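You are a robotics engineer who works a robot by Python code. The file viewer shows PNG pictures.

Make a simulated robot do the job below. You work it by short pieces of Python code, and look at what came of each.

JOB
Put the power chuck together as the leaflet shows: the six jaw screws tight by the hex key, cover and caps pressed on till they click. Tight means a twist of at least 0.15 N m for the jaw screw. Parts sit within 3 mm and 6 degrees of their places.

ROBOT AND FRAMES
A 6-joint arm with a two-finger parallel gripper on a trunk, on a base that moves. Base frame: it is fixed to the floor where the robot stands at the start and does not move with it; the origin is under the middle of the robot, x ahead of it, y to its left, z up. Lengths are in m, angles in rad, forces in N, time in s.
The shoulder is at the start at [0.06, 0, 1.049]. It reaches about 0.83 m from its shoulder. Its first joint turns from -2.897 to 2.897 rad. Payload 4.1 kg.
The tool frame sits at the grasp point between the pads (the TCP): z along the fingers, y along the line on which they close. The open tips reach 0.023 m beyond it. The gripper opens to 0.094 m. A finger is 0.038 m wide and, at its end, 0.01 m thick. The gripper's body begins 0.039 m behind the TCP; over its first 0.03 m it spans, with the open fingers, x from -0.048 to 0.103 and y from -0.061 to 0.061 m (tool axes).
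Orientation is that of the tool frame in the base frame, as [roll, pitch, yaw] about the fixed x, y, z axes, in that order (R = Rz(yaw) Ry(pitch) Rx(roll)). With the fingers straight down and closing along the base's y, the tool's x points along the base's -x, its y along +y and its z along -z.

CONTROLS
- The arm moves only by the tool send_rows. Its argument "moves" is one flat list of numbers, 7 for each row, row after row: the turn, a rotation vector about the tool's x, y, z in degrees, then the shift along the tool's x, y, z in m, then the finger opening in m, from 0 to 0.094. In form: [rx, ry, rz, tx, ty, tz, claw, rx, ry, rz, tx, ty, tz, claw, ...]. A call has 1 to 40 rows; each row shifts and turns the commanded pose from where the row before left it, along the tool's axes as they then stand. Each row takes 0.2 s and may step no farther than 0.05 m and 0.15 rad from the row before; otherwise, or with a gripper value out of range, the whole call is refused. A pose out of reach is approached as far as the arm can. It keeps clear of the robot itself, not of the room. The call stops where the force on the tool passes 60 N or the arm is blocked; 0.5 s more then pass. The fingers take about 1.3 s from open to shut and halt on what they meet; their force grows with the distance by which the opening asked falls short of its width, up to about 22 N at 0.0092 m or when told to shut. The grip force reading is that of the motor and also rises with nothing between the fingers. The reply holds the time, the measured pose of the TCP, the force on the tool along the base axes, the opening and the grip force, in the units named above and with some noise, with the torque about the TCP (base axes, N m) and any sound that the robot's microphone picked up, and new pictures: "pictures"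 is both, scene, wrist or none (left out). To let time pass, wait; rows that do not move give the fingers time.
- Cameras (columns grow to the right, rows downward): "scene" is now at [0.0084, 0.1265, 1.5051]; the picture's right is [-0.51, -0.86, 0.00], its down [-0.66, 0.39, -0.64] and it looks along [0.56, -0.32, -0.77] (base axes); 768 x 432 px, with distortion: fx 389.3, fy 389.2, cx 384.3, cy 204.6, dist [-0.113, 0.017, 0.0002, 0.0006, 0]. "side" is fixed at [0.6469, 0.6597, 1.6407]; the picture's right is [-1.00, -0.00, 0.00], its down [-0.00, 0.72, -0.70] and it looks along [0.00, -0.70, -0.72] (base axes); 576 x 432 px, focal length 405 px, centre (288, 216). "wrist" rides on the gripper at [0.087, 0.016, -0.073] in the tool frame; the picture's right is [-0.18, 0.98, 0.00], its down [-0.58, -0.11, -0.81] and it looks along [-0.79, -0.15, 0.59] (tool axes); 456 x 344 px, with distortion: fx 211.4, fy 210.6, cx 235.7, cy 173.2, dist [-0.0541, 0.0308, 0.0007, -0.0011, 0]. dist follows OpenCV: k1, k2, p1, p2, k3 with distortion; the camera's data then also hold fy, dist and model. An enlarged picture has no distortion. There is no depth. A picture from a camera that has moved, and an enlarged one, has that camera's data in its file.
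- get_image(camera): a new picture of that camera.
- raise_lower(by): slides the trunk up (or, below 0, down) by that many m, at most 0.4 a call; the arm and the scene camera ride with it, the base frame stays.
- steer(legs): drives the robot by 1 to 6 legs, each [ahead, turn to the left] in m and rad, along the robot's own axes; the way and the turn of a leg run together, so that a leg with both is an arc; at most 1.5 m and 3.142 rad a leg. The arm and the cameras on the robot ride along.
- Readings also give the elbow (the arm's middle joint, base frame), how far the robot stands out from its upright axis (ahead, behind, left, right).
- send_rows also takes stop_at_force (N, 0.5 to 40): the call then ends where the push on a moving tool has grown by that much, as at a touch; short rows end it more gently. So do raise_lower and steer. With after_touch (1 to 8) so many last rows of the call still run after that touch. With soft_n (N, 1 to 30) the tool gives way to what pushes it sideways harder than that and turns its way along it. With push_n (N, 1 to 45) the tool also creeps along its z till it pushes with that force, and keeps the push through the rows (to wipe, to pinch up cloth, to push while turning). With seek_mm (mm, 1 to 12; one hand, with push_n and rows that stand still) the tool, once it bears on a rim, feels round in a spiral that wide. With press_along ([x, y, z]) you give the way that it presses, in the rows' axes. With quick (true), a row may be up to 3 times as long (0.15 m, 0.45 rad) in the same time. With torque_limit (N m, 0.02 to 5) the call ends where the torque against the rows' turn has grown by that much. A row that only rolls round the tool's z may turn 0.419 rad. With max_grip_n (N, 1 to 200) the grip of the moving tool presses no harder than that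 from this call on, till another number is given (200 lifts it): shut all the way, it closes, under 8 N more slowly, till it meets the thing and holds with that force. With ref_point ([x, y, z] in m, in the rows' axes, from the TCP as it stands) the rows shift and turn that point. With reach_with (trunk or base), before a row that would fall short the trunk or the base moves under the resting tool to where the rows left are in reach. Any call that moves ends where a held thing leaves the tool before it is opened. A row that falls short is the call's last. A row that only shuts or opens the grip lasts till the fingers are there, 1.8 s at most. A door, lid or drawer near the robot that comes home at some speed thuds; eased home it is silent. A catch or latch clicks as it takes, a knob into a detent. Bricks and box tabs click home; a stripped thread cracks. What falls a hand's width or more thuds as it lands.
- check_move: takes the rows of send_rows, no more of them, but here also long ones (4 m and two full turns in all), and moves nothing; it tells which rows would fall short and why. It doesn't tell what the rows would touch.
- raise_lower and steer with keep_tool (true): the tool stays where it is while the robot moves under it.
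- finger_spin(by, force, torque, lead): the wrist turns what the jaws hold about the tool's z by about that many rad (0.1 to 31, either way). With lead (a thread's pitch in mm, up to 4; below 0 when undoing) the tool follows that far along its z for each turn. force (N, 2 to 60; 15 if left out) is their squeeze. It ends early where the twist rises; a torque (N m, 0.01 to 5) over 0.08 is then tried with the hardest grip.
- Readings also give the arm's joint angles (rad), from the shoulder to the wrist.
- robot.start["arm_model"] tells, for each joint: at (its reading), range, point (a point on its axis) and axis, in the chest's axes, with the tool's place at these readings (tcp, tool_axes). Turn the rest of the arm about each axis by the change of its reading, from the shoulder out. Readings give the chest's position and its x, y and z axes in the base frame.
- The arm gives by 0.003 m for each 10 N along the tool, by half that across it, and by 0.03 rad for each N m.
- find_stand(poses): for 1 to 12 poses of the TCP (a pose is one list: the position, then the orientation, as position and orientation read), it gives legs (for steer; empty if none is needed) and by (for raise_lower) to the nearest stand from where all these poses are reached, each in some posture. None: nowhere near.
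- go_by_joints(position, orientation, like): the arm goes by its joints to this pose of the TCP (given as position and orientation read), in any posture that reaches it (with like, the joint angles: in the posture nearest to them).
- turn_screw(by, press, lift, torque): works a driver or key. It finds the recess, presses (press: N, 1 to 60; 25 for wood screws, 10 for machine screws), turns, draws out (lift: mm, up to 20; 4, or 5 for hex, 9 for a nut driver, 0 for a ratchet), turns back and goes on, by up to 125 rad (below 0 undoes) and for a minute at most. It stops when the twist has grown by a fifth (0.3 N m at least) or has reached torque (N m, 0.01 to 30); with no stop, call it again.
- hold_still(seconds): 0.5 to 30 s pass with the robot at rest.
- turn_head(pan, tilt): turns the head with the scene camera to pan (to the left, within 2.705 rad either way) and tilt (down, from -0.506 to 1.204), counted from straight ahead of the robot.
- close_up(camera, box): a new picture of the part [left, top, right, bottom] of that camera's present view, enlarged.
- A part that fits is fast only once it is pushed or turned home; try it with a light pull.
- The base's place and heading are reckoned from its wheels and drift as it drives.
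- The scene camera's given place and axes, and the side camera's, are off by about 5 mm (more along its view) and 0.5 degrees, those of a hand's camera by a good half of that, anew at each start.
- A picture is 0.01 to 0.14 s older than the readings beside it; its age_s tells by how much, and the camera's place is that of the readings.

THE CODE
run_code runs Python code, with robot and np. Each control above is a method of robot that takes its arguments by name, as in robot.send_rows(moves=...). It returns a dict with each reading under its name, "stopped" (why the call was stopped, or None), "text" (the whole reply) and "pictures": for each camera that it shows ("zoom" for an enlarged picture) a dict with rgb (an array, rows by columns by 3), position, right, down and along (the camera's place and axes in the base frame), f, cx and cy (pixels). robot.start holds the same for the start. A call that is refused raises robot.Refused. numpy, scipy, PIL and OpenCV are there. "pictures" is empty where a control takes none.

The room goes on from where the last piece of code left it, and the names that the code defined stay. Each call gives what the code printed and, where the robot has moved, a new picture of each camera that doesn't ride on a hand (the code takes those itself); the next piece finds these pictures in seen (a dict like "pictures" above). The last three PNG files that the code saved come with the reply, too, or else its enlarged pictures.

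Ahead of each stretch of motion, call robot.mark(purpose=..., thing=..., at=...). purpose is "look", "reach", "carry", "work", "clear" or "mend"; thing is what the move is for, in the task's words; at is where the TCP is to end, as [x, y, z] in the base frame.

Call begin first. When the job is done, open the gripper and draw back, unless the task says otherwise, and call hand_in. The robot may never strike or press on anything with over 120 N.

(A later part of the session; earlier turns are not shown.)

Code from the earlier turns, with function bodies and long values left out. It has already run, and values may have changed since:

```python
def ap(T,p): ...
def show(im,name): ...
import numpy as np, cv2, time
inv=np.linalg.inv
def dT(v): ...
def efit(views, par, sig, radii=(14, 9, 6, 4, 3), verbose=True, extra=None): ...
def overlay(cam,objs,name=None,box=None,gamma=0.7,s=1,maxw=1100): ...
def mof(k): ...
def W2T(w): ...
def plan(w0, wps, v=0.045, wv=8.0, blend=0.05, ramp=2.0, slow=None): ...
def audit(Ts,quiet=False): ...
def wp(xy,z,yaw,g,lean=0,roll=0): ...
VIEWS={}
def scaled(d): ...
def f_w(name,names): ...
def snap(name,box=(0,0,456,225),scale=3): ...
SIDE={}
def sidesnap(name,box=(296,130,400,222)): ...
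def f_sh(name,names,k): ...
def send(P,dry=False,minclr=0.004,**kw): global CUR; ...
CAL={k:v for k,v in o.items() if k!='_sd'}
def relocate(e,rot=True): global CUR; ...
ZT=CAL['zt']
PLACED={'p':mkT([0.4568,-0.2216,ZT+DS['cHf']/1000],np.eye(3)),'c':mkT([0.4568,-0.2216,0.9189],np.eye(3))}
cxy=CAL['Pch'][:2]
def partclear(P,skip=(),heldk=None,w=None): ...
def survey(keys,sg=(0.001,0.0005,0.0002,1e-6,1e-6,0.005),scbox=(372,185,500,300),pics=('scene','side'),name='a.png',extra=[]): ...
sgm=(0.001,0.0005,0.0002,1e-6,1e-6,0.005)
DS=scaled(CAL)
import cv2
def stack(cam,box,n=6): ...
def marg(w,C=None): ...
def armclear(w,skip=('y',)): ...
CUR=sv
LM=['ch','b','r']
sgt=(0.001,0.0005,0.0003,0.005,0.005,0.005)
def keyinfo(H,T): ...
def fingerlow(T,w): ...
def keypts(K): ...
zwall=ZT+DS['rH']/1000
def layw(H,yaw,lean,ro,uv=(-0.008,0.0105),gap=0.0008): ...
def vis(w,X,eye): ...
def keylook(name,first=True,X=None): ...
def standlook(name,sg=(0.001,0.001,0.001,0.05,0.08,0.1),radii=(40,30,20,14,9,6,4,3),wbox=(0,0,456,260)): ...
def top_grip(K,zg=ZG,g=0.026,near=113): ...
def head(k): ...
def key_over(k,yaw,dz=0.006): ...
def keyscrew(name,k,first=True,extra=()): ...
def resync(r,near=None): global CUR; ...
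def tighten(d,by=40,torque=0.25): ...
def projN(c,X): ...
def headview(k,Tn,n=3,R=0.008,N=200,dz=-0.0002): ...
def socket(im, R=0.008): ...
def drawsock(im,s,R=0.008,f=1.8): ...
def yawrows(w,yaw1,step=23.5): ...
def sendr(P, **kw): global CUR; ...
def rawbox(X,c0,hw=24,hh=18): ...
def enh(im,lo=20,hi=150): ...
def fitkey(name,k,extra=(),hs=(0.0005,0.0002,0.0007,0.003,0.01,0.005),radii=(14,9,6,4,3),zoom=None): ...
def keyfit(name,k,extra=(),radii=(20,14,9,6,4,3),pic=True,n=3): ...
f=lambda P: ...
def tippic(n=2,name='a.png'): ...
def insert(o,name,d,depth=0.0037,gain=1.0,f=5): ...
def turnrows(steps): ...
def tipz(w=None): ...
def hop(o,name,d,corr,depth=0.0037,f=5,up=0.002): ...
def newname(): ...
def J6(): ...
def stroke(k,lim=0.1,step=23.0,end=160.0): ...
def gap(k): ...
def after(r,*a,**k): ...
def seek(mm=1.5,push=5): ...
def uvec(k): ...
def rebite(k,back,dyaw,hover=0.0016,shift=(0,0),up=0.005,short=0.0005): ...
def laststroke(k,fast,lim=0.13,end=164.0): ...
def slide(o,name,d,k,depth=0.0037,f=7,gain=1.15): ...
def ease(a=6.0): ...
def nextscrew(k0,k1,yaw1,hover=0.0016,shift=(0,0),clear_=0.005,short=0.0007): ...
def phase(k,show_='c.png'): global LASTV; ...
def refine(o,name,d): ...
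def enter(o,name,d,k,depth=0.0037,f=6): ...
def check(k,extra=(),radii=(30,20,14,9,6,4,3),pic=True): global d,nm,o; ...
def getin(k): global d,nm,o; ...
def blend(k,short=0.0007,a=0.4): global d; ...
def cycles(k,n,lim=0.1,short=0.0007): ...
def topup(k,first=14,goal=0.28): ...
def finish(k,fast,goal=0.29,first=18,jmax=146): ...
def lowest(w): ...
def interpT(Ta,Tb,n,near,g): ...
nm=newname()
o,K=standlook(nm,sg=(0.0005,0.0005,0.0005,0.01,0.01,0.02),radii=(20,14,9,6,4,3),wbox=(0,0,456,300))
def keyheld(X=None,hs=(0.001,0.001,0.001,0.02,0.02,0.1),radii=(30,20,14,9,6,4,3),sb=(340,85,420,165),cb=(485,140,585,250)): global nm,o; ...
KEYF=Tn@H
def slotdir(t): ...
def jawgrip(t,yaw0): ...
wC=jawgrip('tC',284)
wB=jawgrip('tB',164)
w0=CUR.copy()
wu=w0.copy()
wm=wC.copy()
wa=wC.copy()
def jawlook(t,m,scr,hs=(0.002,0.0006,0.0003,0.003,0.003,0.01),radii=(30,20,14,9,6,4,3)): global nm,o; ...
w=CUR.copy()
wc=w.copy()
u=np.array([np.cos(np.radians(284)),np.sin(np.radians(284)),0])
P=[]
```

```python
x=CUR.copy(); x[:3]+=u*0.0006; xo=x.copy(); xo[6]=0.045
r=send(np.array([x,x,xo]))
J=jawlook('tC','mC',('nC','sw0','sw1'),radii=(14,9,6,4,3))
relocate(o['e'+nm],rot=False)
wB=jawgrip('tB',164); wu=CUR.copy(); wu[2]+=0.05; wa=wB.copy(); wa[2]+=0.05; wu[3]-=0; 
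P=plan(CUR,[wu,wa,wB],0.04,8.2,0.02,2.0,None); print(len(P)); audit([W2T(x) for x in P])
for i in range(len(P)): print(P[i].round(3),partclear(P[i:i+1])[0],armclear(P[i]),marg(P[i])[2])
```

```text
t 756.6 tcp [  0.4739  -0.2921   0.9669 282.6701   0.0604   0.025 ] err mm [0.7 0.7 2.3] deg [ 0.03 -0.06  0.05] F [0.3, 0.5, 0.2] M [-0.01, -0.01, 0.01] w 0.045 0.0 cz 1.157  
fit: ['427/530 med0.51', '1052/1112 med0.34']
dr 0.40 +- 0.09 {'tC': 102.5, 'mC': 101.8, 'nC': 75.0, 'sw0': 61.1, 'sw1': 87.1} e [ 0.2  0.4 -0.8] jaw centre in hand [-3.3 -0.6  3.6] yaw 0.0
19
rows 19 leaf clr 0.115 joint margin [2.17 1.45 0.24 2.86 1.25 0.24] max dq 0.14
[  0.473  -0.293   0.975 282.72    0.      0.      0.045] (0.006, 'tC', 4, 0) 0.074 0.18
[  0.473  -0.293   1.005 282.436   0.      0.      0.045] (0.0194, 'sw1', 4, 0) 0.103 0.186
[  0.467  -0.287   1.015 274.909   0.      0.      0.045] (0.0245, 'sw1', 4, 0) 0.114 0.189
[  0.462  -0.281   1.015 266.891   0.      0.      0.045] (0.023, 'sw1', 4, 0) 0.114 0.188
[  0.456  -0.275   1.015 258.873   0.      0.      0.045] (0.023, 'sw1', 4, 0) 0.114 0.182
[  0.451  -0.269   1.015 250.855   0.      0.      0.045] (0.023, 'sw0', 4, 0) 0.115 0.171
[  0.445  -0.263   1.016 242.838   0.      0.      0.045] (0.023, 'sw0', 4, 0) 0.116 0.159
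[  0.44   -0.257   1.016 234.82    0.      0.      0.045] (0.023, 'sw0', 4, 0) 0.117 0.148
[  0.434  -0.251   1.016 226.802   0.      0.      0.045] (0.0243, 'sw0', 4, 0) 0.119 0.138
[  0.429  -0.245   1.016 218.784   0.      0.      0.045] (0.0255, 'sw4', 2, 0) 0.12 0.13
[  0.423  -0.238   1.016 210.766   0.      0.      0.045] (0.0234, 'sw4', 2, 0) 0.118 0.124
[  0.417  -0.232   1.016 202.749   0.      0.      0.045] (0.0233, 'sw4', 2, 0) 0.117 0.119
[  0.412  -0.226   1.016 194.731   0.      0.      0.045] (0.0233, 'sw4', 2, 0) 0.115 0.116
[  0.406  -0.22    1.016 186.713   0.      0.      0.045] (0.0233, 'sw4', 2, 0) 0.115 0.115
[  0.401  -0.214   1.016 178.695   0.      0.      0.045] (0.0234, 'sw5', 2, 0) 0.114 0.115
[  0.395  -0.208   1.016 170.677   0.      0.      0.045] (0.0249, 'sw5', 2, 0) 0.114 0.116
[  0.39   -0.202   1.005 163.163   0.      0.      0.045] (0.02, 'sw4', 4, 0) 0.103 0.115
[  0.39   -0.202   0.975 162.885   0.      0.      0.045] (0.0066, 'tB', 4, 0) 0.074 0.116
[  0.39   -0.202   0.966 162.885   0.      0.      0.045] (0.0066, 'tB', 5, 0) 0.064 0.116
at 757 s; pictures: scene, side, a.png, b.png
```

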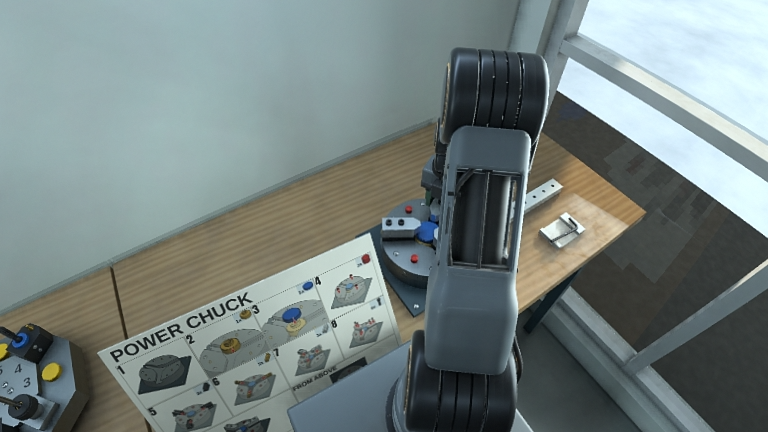

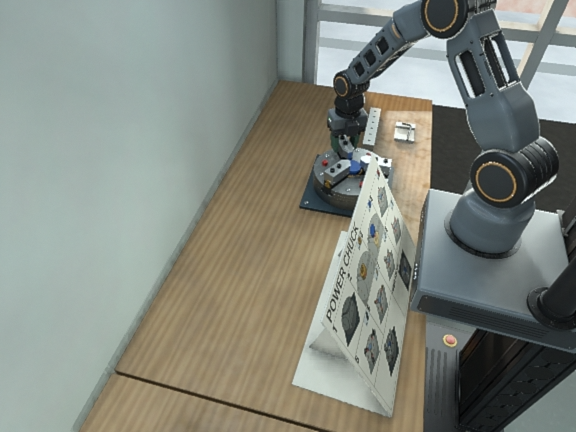

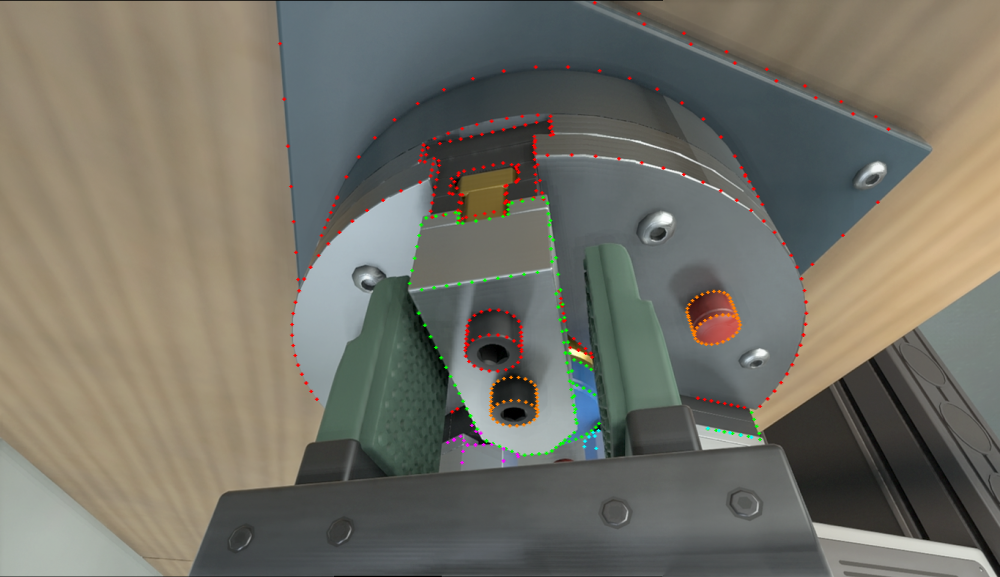

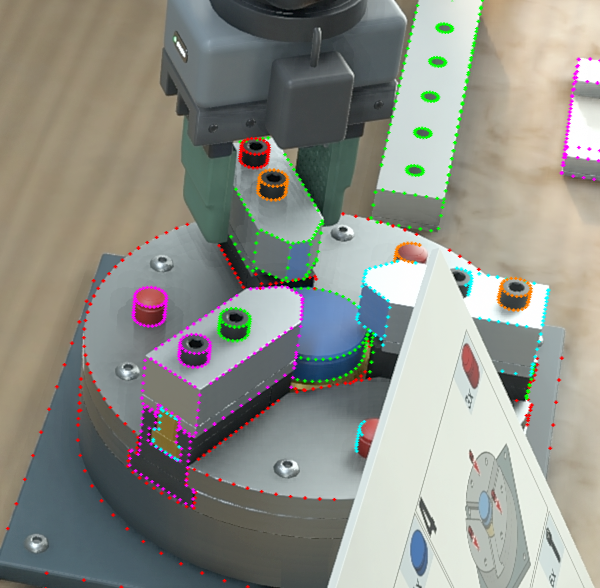

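```python
robot.mark(purpose='reach',thing='top jaw',at=list(wB[:3]))
r=send(P)
J=jawlook('tB','mA',('nA','sw4','sw5'))
```

```text
rows 19 leaf clr 0.115 joint margin [2.17 1.45 0.24 2.86 1.25 0.24] max dq 0.14
t 760.8 tcp [  0.3919  -0.1999   0.968  162.6975  -0.1199   0.2142] err mm [2.1 2.3 2.3] deg [0.21 0.12 0.19] F [-0.3, 0.3, 0.7] M [0.0, -0.01, 0.0] w 0.045 0.0 cz 1.157  
fit: ['558/631 med0.41', '852/950 med0.36']
dr -0.03 +- 0.08 {'tB': 100.6, 'mA': 101.1, 'nA': 72.8, 'sw4': 60.0, 'sw5': 86.2} e [ 0.5  2.4 -0.8] jaw centre in hand [-0.5 -2.5  4.8] yaw -0.31
at 761 s; pictures: scene, side, a.png, b.png
```

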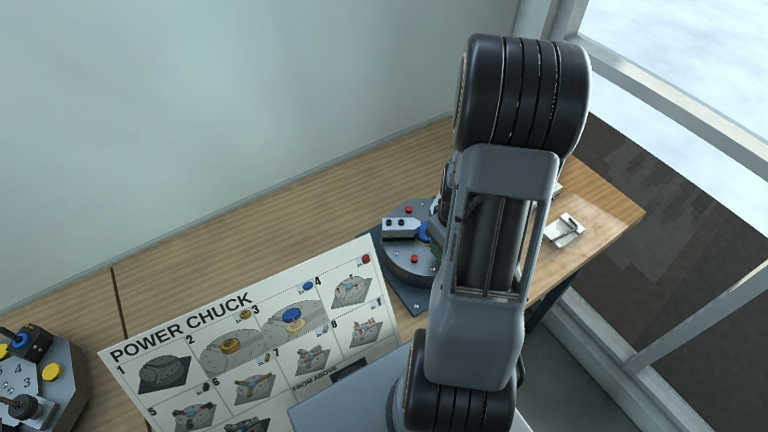

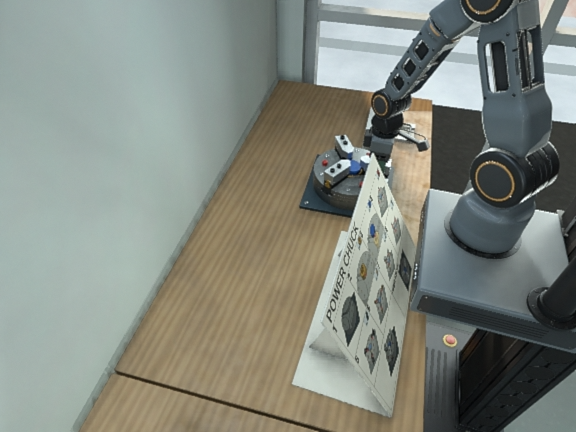

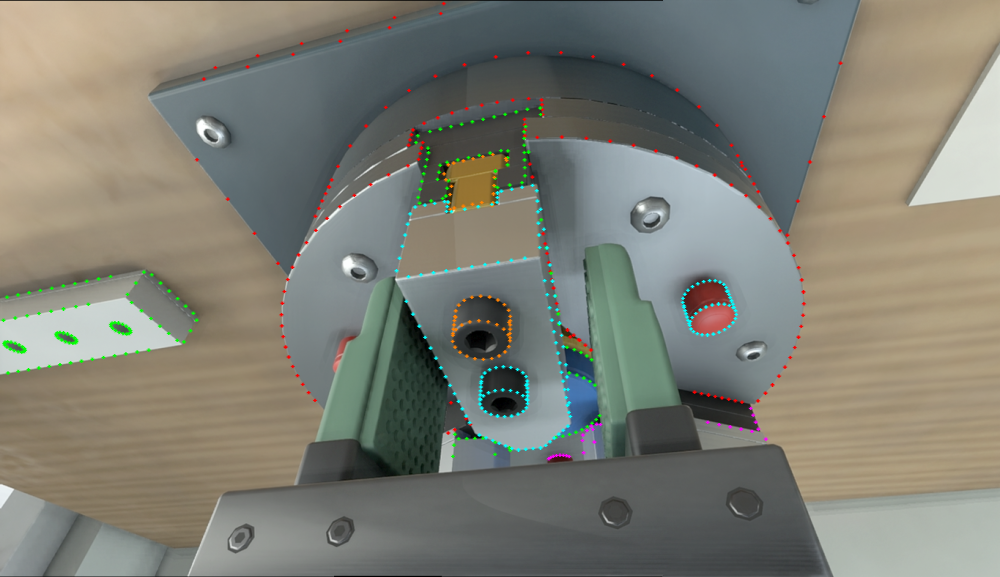

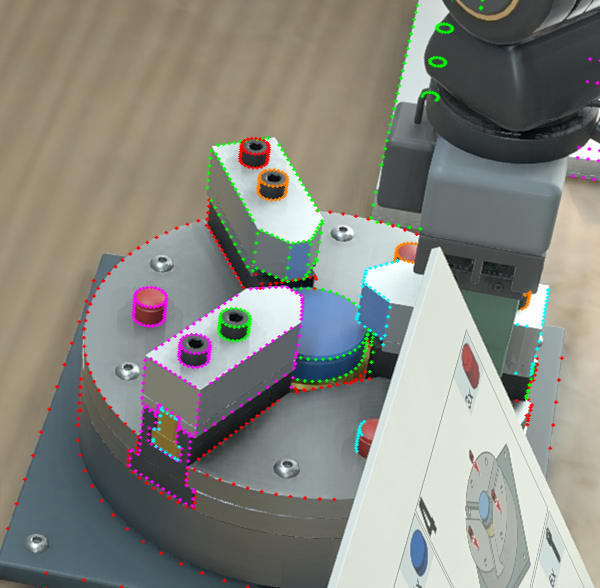

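```python
relocate(o['e'+nm],rot=False)
w=CUR.copy(); w[:3]-=W2T(CUR)[:3,1]*0.0025; w[6]=0.040
wc=w.copy(); wc[6]=0.0
r=send(np.array([w,wc,wc]),max_grip_n=15)
u=np.array([np.cos(np.radians(164)),np.sin(np.radians(164)),0])
P=[]
for s in (0.001,0.0018,0.0023,0.0023): x=CUR.copy(); x[:3]+=u*s; P.append(x)
robot.mark(purpose='work',thing='top jaw',at=list(P[-1][:3]))
r=send(np.array(P),stop_at_force=20)
J=jawlook('tB','mA',('nA','sw4','sw5'))
```

```text
t 761.9 tcp [  0.3895  -0.2025   0.9682 162.9716  -0.1061   0.0884] err mm [ 0.2 -0.4  1.7] deg [ 0.09  0.11 -0.09] F [0.7, -0.4, 0.3] M [0.03, -0.01, 0.16] w 0.0321 13.9 cz 1.157  
t 762.9 tcp [  0.389   -0.2022   0.9683 163.0414  -0.0098   0.0264] err mm [ 1.9 -0.7  1.8] deg [ 0.03  0.01 -0.16] F [3.8, -0.7, 1.4] M [0.06, -0.12, 0.03] w 0.0321 13.2 cz 1.157  
fit: ['506/586 med0.44', '869/943 med0.36']
dr 0.63 +- 0.08 {'tB': 101.3, 'mA': 101.7, 'nA': 73.4, 'sw4': 60.6, 'sw5': 86.8} e [-0.6  0.2  0. ] jaw centre in hand [-1.4 -0.1  4.8] yaw 0.06
at 763 s; pictures: scene, side, a.png, b.png
```

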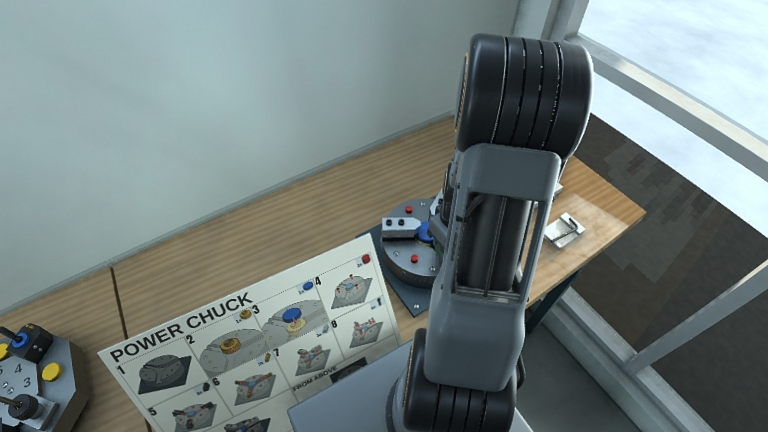

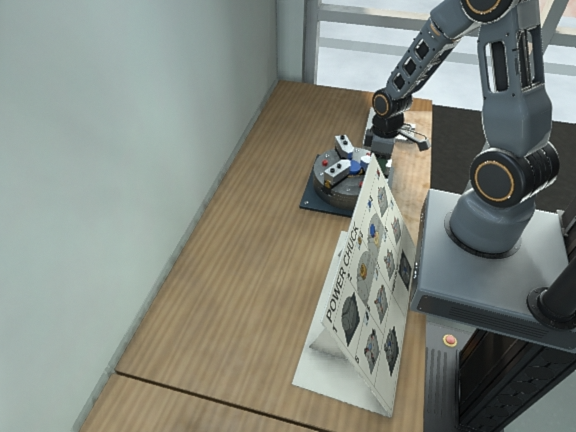

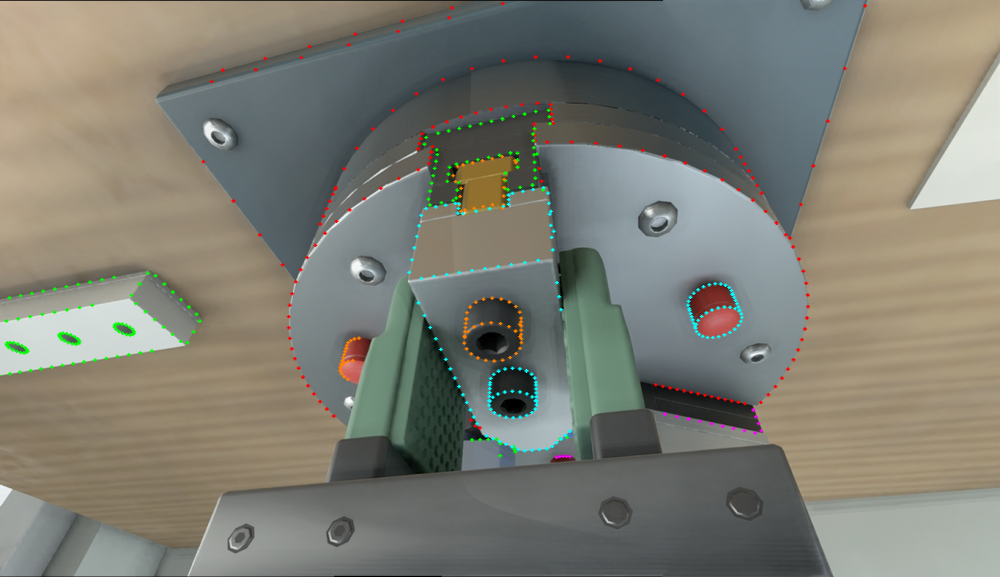

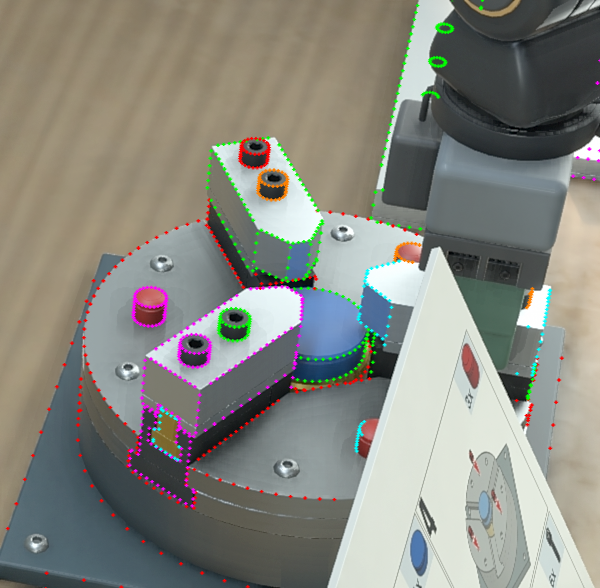

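```python
x=CUR.copy(); x[:3]+=u*0.001; xo=x.copy(); xo[6]=0.047
r=send(np.array([x,x,xo]))
J=jawlook('tB','mA',('nA','sw4','sw5'),radii=(14,9,6,4,3))
relocate(o['e'+nm],rot=False)
wu=CUR.copy(); wu[2]+=0.055; we=np.array([0.30,-0.34,1.13,150,0,0,0.06])
Pe=plan(CUR,[wu,we],0.04,8.0,0.03,2.0,None); audit([W2T(x) for x in Pe]); print(partclear(Pe),marg(we))
```

```text
t 764.0 tcp [  0.3872  -0.2008   0.9673 162.9466  -0.0512   0.0075] err mm [1.1 0.4 0.8] deg [ 0.01  0.05 -0.06] F [-0.2, 0.4, 0.5] M [0.01, 0.0, -0.04] w 0.0471 0.0 cz 1.157  
fit: ['532/618 med0.43', '892/947 med0.35']
dr 0.85 +- 0.08 {'tB': 102.1, 'mA': 102.5, 'nA': 74.3, 'sw4': 61.5, 'sw5': 87.6} e [ 0.5 -0.2  1.1] jaw centre in hand [-2.7  0.2  3.6] yaw -0.01
rows 9 leaf clr 0.116 joint margin [1.81 1.66 0.23 2.86 0.98 2.15] max dq 0.11
((0.0074, 'tB', 2, 0), 0.407) (array([1.81, 1.72, 0.71, 2.86, 0.98, 2.15]), array([ 1.06,  0.26,  1.86,  0.  ,  1.03, -0.85]), np.float64(0.189))
at 764 s; pictures: scene, side, a.png, b.png
```

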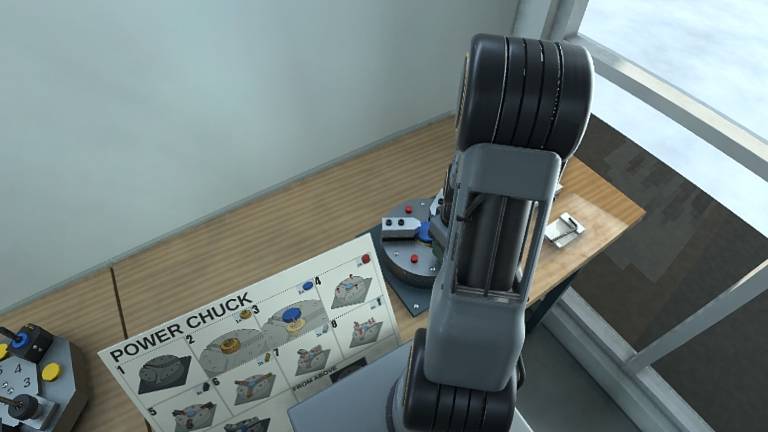

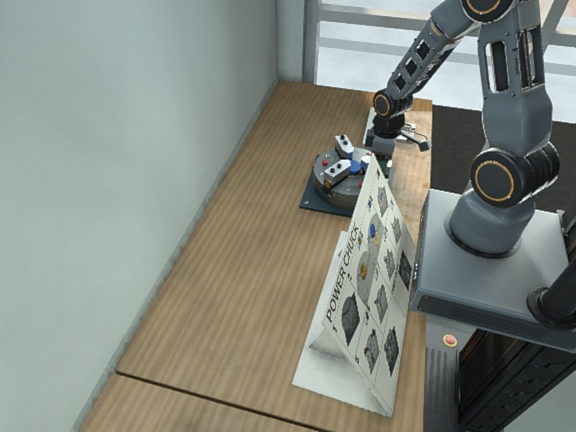

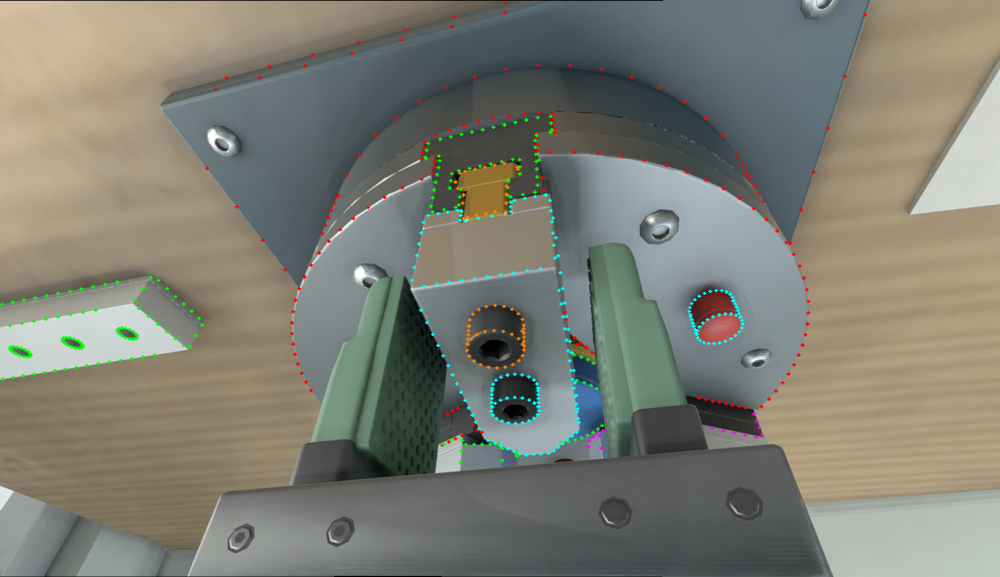

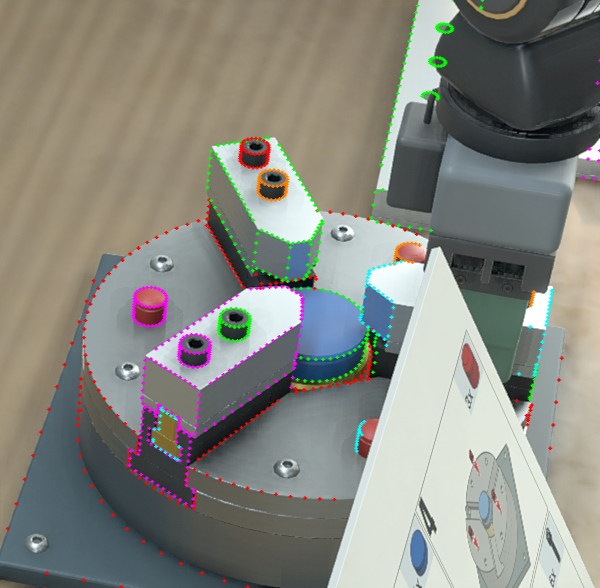

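```python
robot.mark(purpose='clear',thing='power chuck',at=list(we[:3]))
r=send(Pe)
keys=['tA','tB','tC','mA','mB','mC','sw0','sw1','sw2','sw3','sw4','sw5','k1','k2','k3','c','p']
sg={k:(sgt if k[0]=='t' else sgm if k[0]=='m' else (0.0007,0.0007,0.0007,1e-6,1e-6,1e-6)) for k in keys}
oo=survey(keys,sg,scbox=(372,175,500,300))
print({k:round(float(gap(k)),2) for k in keys if k[:2]=='sw'})
for t,a in (('tA',44),('tC',284),('tB',164)):
    v=slotdir(t); X=PLACED[t][:2,3]-cxy; print(t,'turn %.1f'%((np.degrees(np.arctan2(v[1],v[0]))-a+180)%360-180),'side %.1f'%(1000*(X@[-np.sin(np.radians(a)),np.cos(np.radians(a))])))
p=stack('side',[372,110,432,155],3); p2=stack('scene',[372,175,500,271],3)
a=cv2.resize(p['rgb'],(576,432)); b=cv2.resize(p2['rgb'],(576,432)); show(np.hstack([b,a]),'c.png')
```

```text
rows 9 leaf clr 0.116 joint margin [1.81 1.66 0.23 2.86 0.98 2.15] max dq 0.11
t 766.5 tcp [  0.3015  -0.3396   1.1322 150.0001   0.1901   0.0707] err mm [1.5 0.4 2.2] deg [ 0.07 -0.19 -0.  ] F [-0.4, 0.4, 0.0] M [-0.03, -0.01, 0.04] w 0.0629 0.1 cz 1.157  
fit: ['1088/1188 med0.26', '888/934 med0.35']
tA dq [ 0.03  0.02 -0.04] [ 0.   -0.09 -0.06] r 101.7 z 40.1
tB dq [0.01 0.22 0.01] [ 0.04 -0.01 -0.01] r 102.1 z 40.3
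tC dq [-0.08  0.09 -0.17] [-0.07 -0.01 -0.03] r 102.6 z 40.3
mA dq [-0.07  0.14 -0.03] [-0.    0.   -0.16] r 102.6 z 0.1
mB dq [0.08 0.14 0.01] [-0.  0. -0.] r 102.2 z 0.1
mC dq [ 0.04 -0.15  0.  ] [ 0.   -0.   -0.05] r 101.8 z 0.0
sw0 dq [ 0.    0.08 -0.  ] [ 0.  0. -0.] r 61.0 z 67.4
sw1 dq [-0.    0.15  0.06] [-0.  0.  0.] r 87.0 z 67.5
sw2 dq [-0.01  0.04  0.04] [ 0.  0. -0.] r 62.0 z 67.4
sw3 dq [-0.02  0.05  0.05] [ 0. -0. -0.] r 88.0 z 67.5
sw4 dq [-0.05  0.01 -0.06] [0. 0. 0.] r 61.5 z 67.2
sw5 dq [-0.07  0.1   0.07] [0. 0. 0.] r 87.7 z 67.7
k1 dq [ 0.02 -0.07 -0.11] [0. 0. 0.] r 76.1 z 24.4
k2 dq [ 0.01 -0.01  0.05] [ 0.  0. -0.] r 76.1 z 24.5
k3 dq [ 0.05 -0.02 -0.02] [ 0. -0.  0.] r 76.0 z 24.5
c dq [-0.02 -0.04  0.01] [-0. -0. -0.] r 1.5 z 24.5
p dq [-0.24 -0.03  0.13] [ 0.  0. -0.] r 1.4 z 0.1
{'sw0': 0.18, 'sw1': 0.21, 'sw2': 0.1, 'sw3': 0.25, 'sw4': -0.19, 'sw5': 0.35}
tA turn -1.5 side -0.5
tC turn -1.3 side -0.9
tB turn -1.1 side -1.0
at 767 s; pictures: scene, side, a.png, b.png, c.png
```

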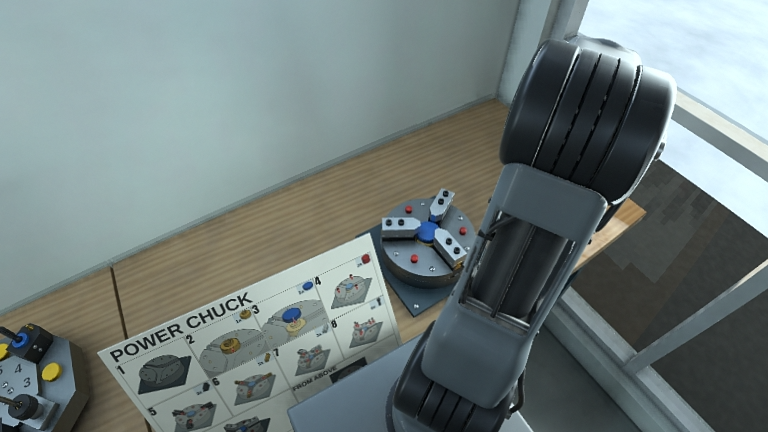

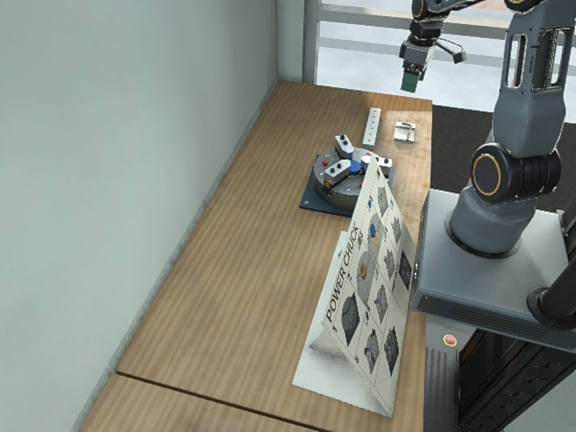

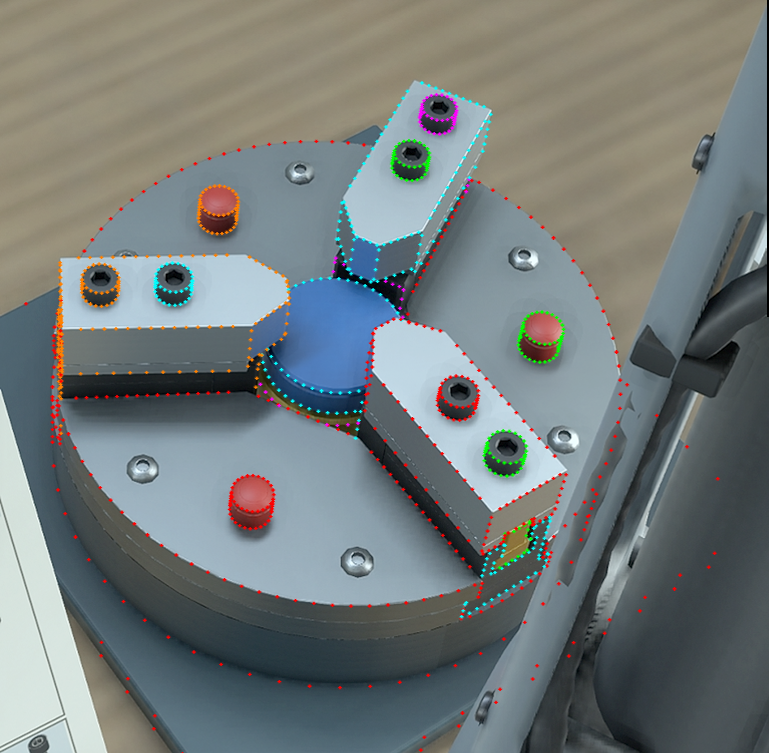

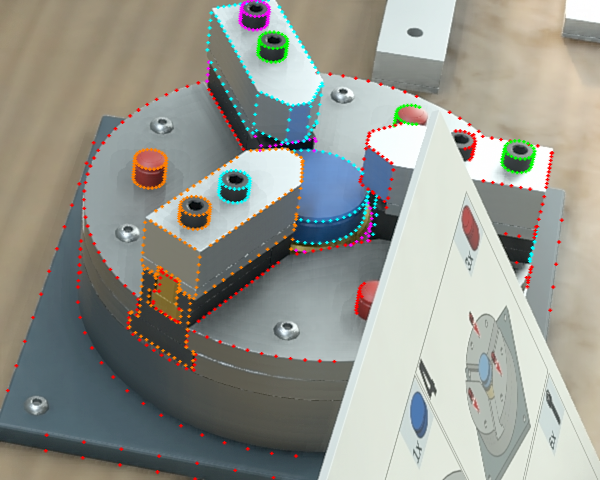

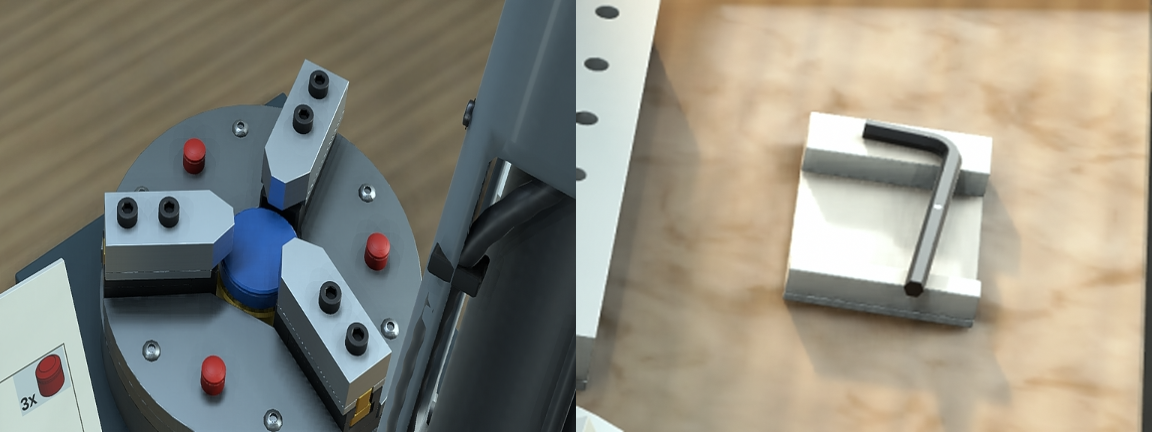

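```python
hits=[]
for k_,v in list(globals().items()):
    try:
        if isinstance(v,dict) and 'text' in v and 'click' in v['text']: hits.append((k_,[l for l in v['text'].split('\n') if 'click' in l]))
        elif isinstance(v,list) and v and isinstance(v[0],(str,dict)):
            for i,x in enumerate(v):
                s=x if isinstance(x,str) else x.get('text','')
                if isinstance(s,str) and 'click' in s: hits.append((k_,i,[l for l in s.split('\n') if 'click' in l or l.startswith('t:')]))
    except Exception: pass
print(hits[:20])
print({k:round(float(PLACED[k][2,3]-ZT-DS['cHt']/1000)*1000,2) for k in ('k1','k2','k3')},'cover over plunger shoulder',round(float(PLACED['c'][2,3]-PLACED['p'][2,3])*1000-DS['pH'],2))
a=stack('scene',[318,255,398,315],4)['rgb']; b=stack('scene',[378,190,478,290],4)['rgb']; c=stack('side',[310,140,382,194],4)['rgb']
show(cv2.resize(a,None,fx=1.3,fy=1.3,interpolation=cv2.INTER_CUBIC),'a.png'); show(cv2.resize(b,None,fx=1.8,fy=1.8,interpolation=cv2.INTER_CUBIC),'b.png'); show(cv2.resize(c,None,fx=1.6,fy=1.6,interpolation=cv2.INTER_CUBIC),'c.png')
```

```text
[]
{'k1': 0.95, 'k2': 1.07, 'k3': 1.03} cover over plunger shoulder 1.03
at 767 s; pictures: a.png, b.png, c.png
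```

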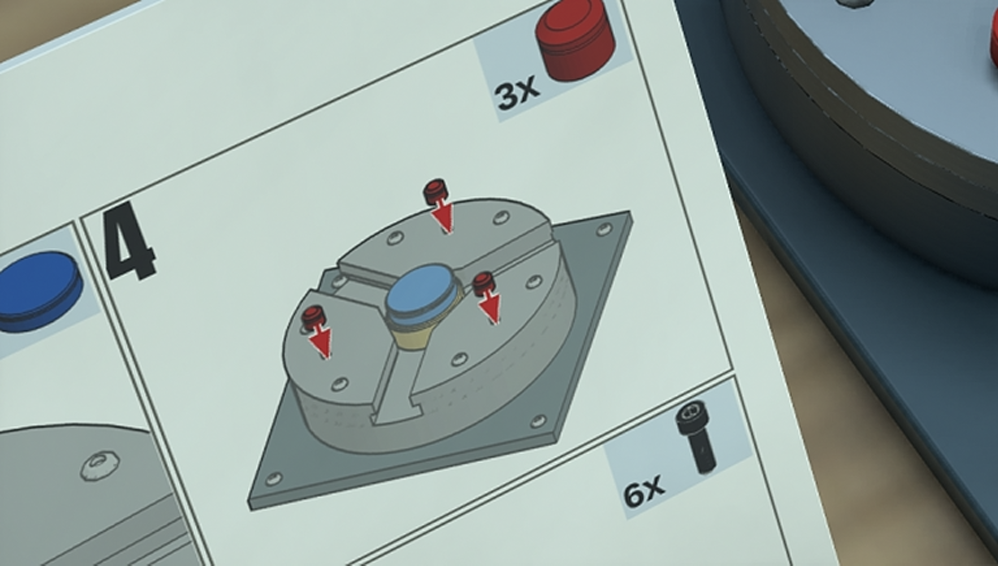

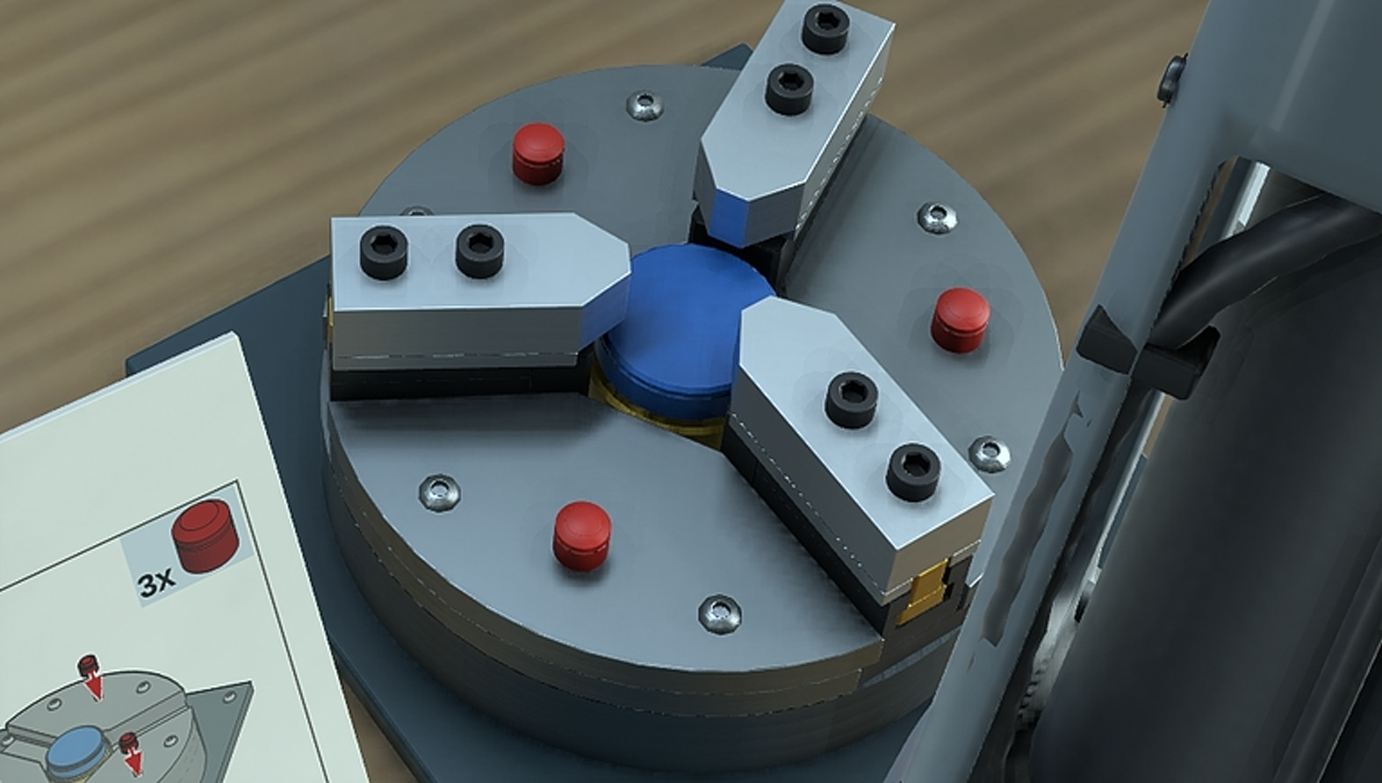

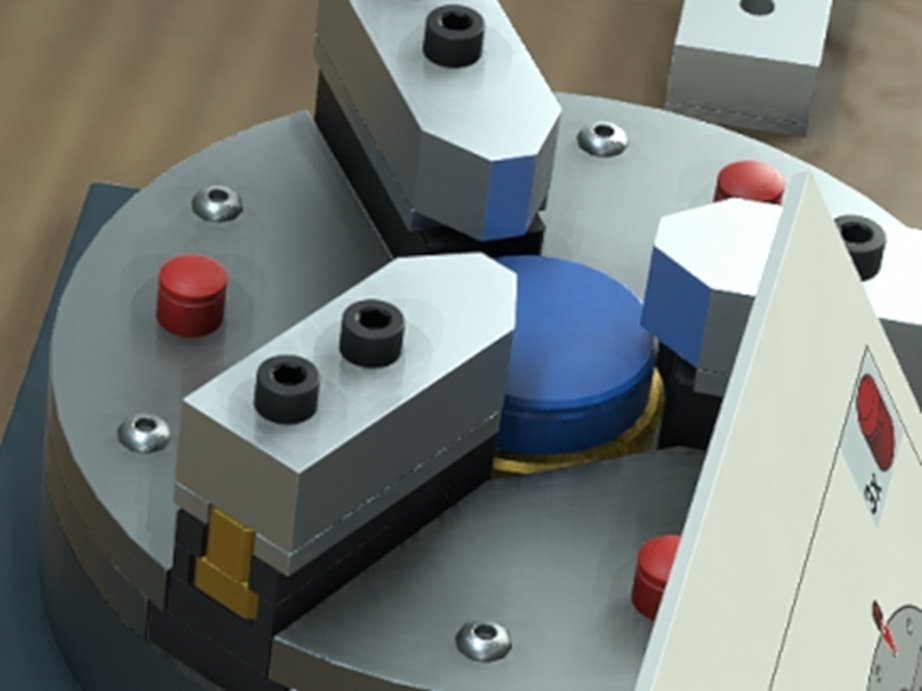

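Request:
hand_in()

```text
Handed in.
```

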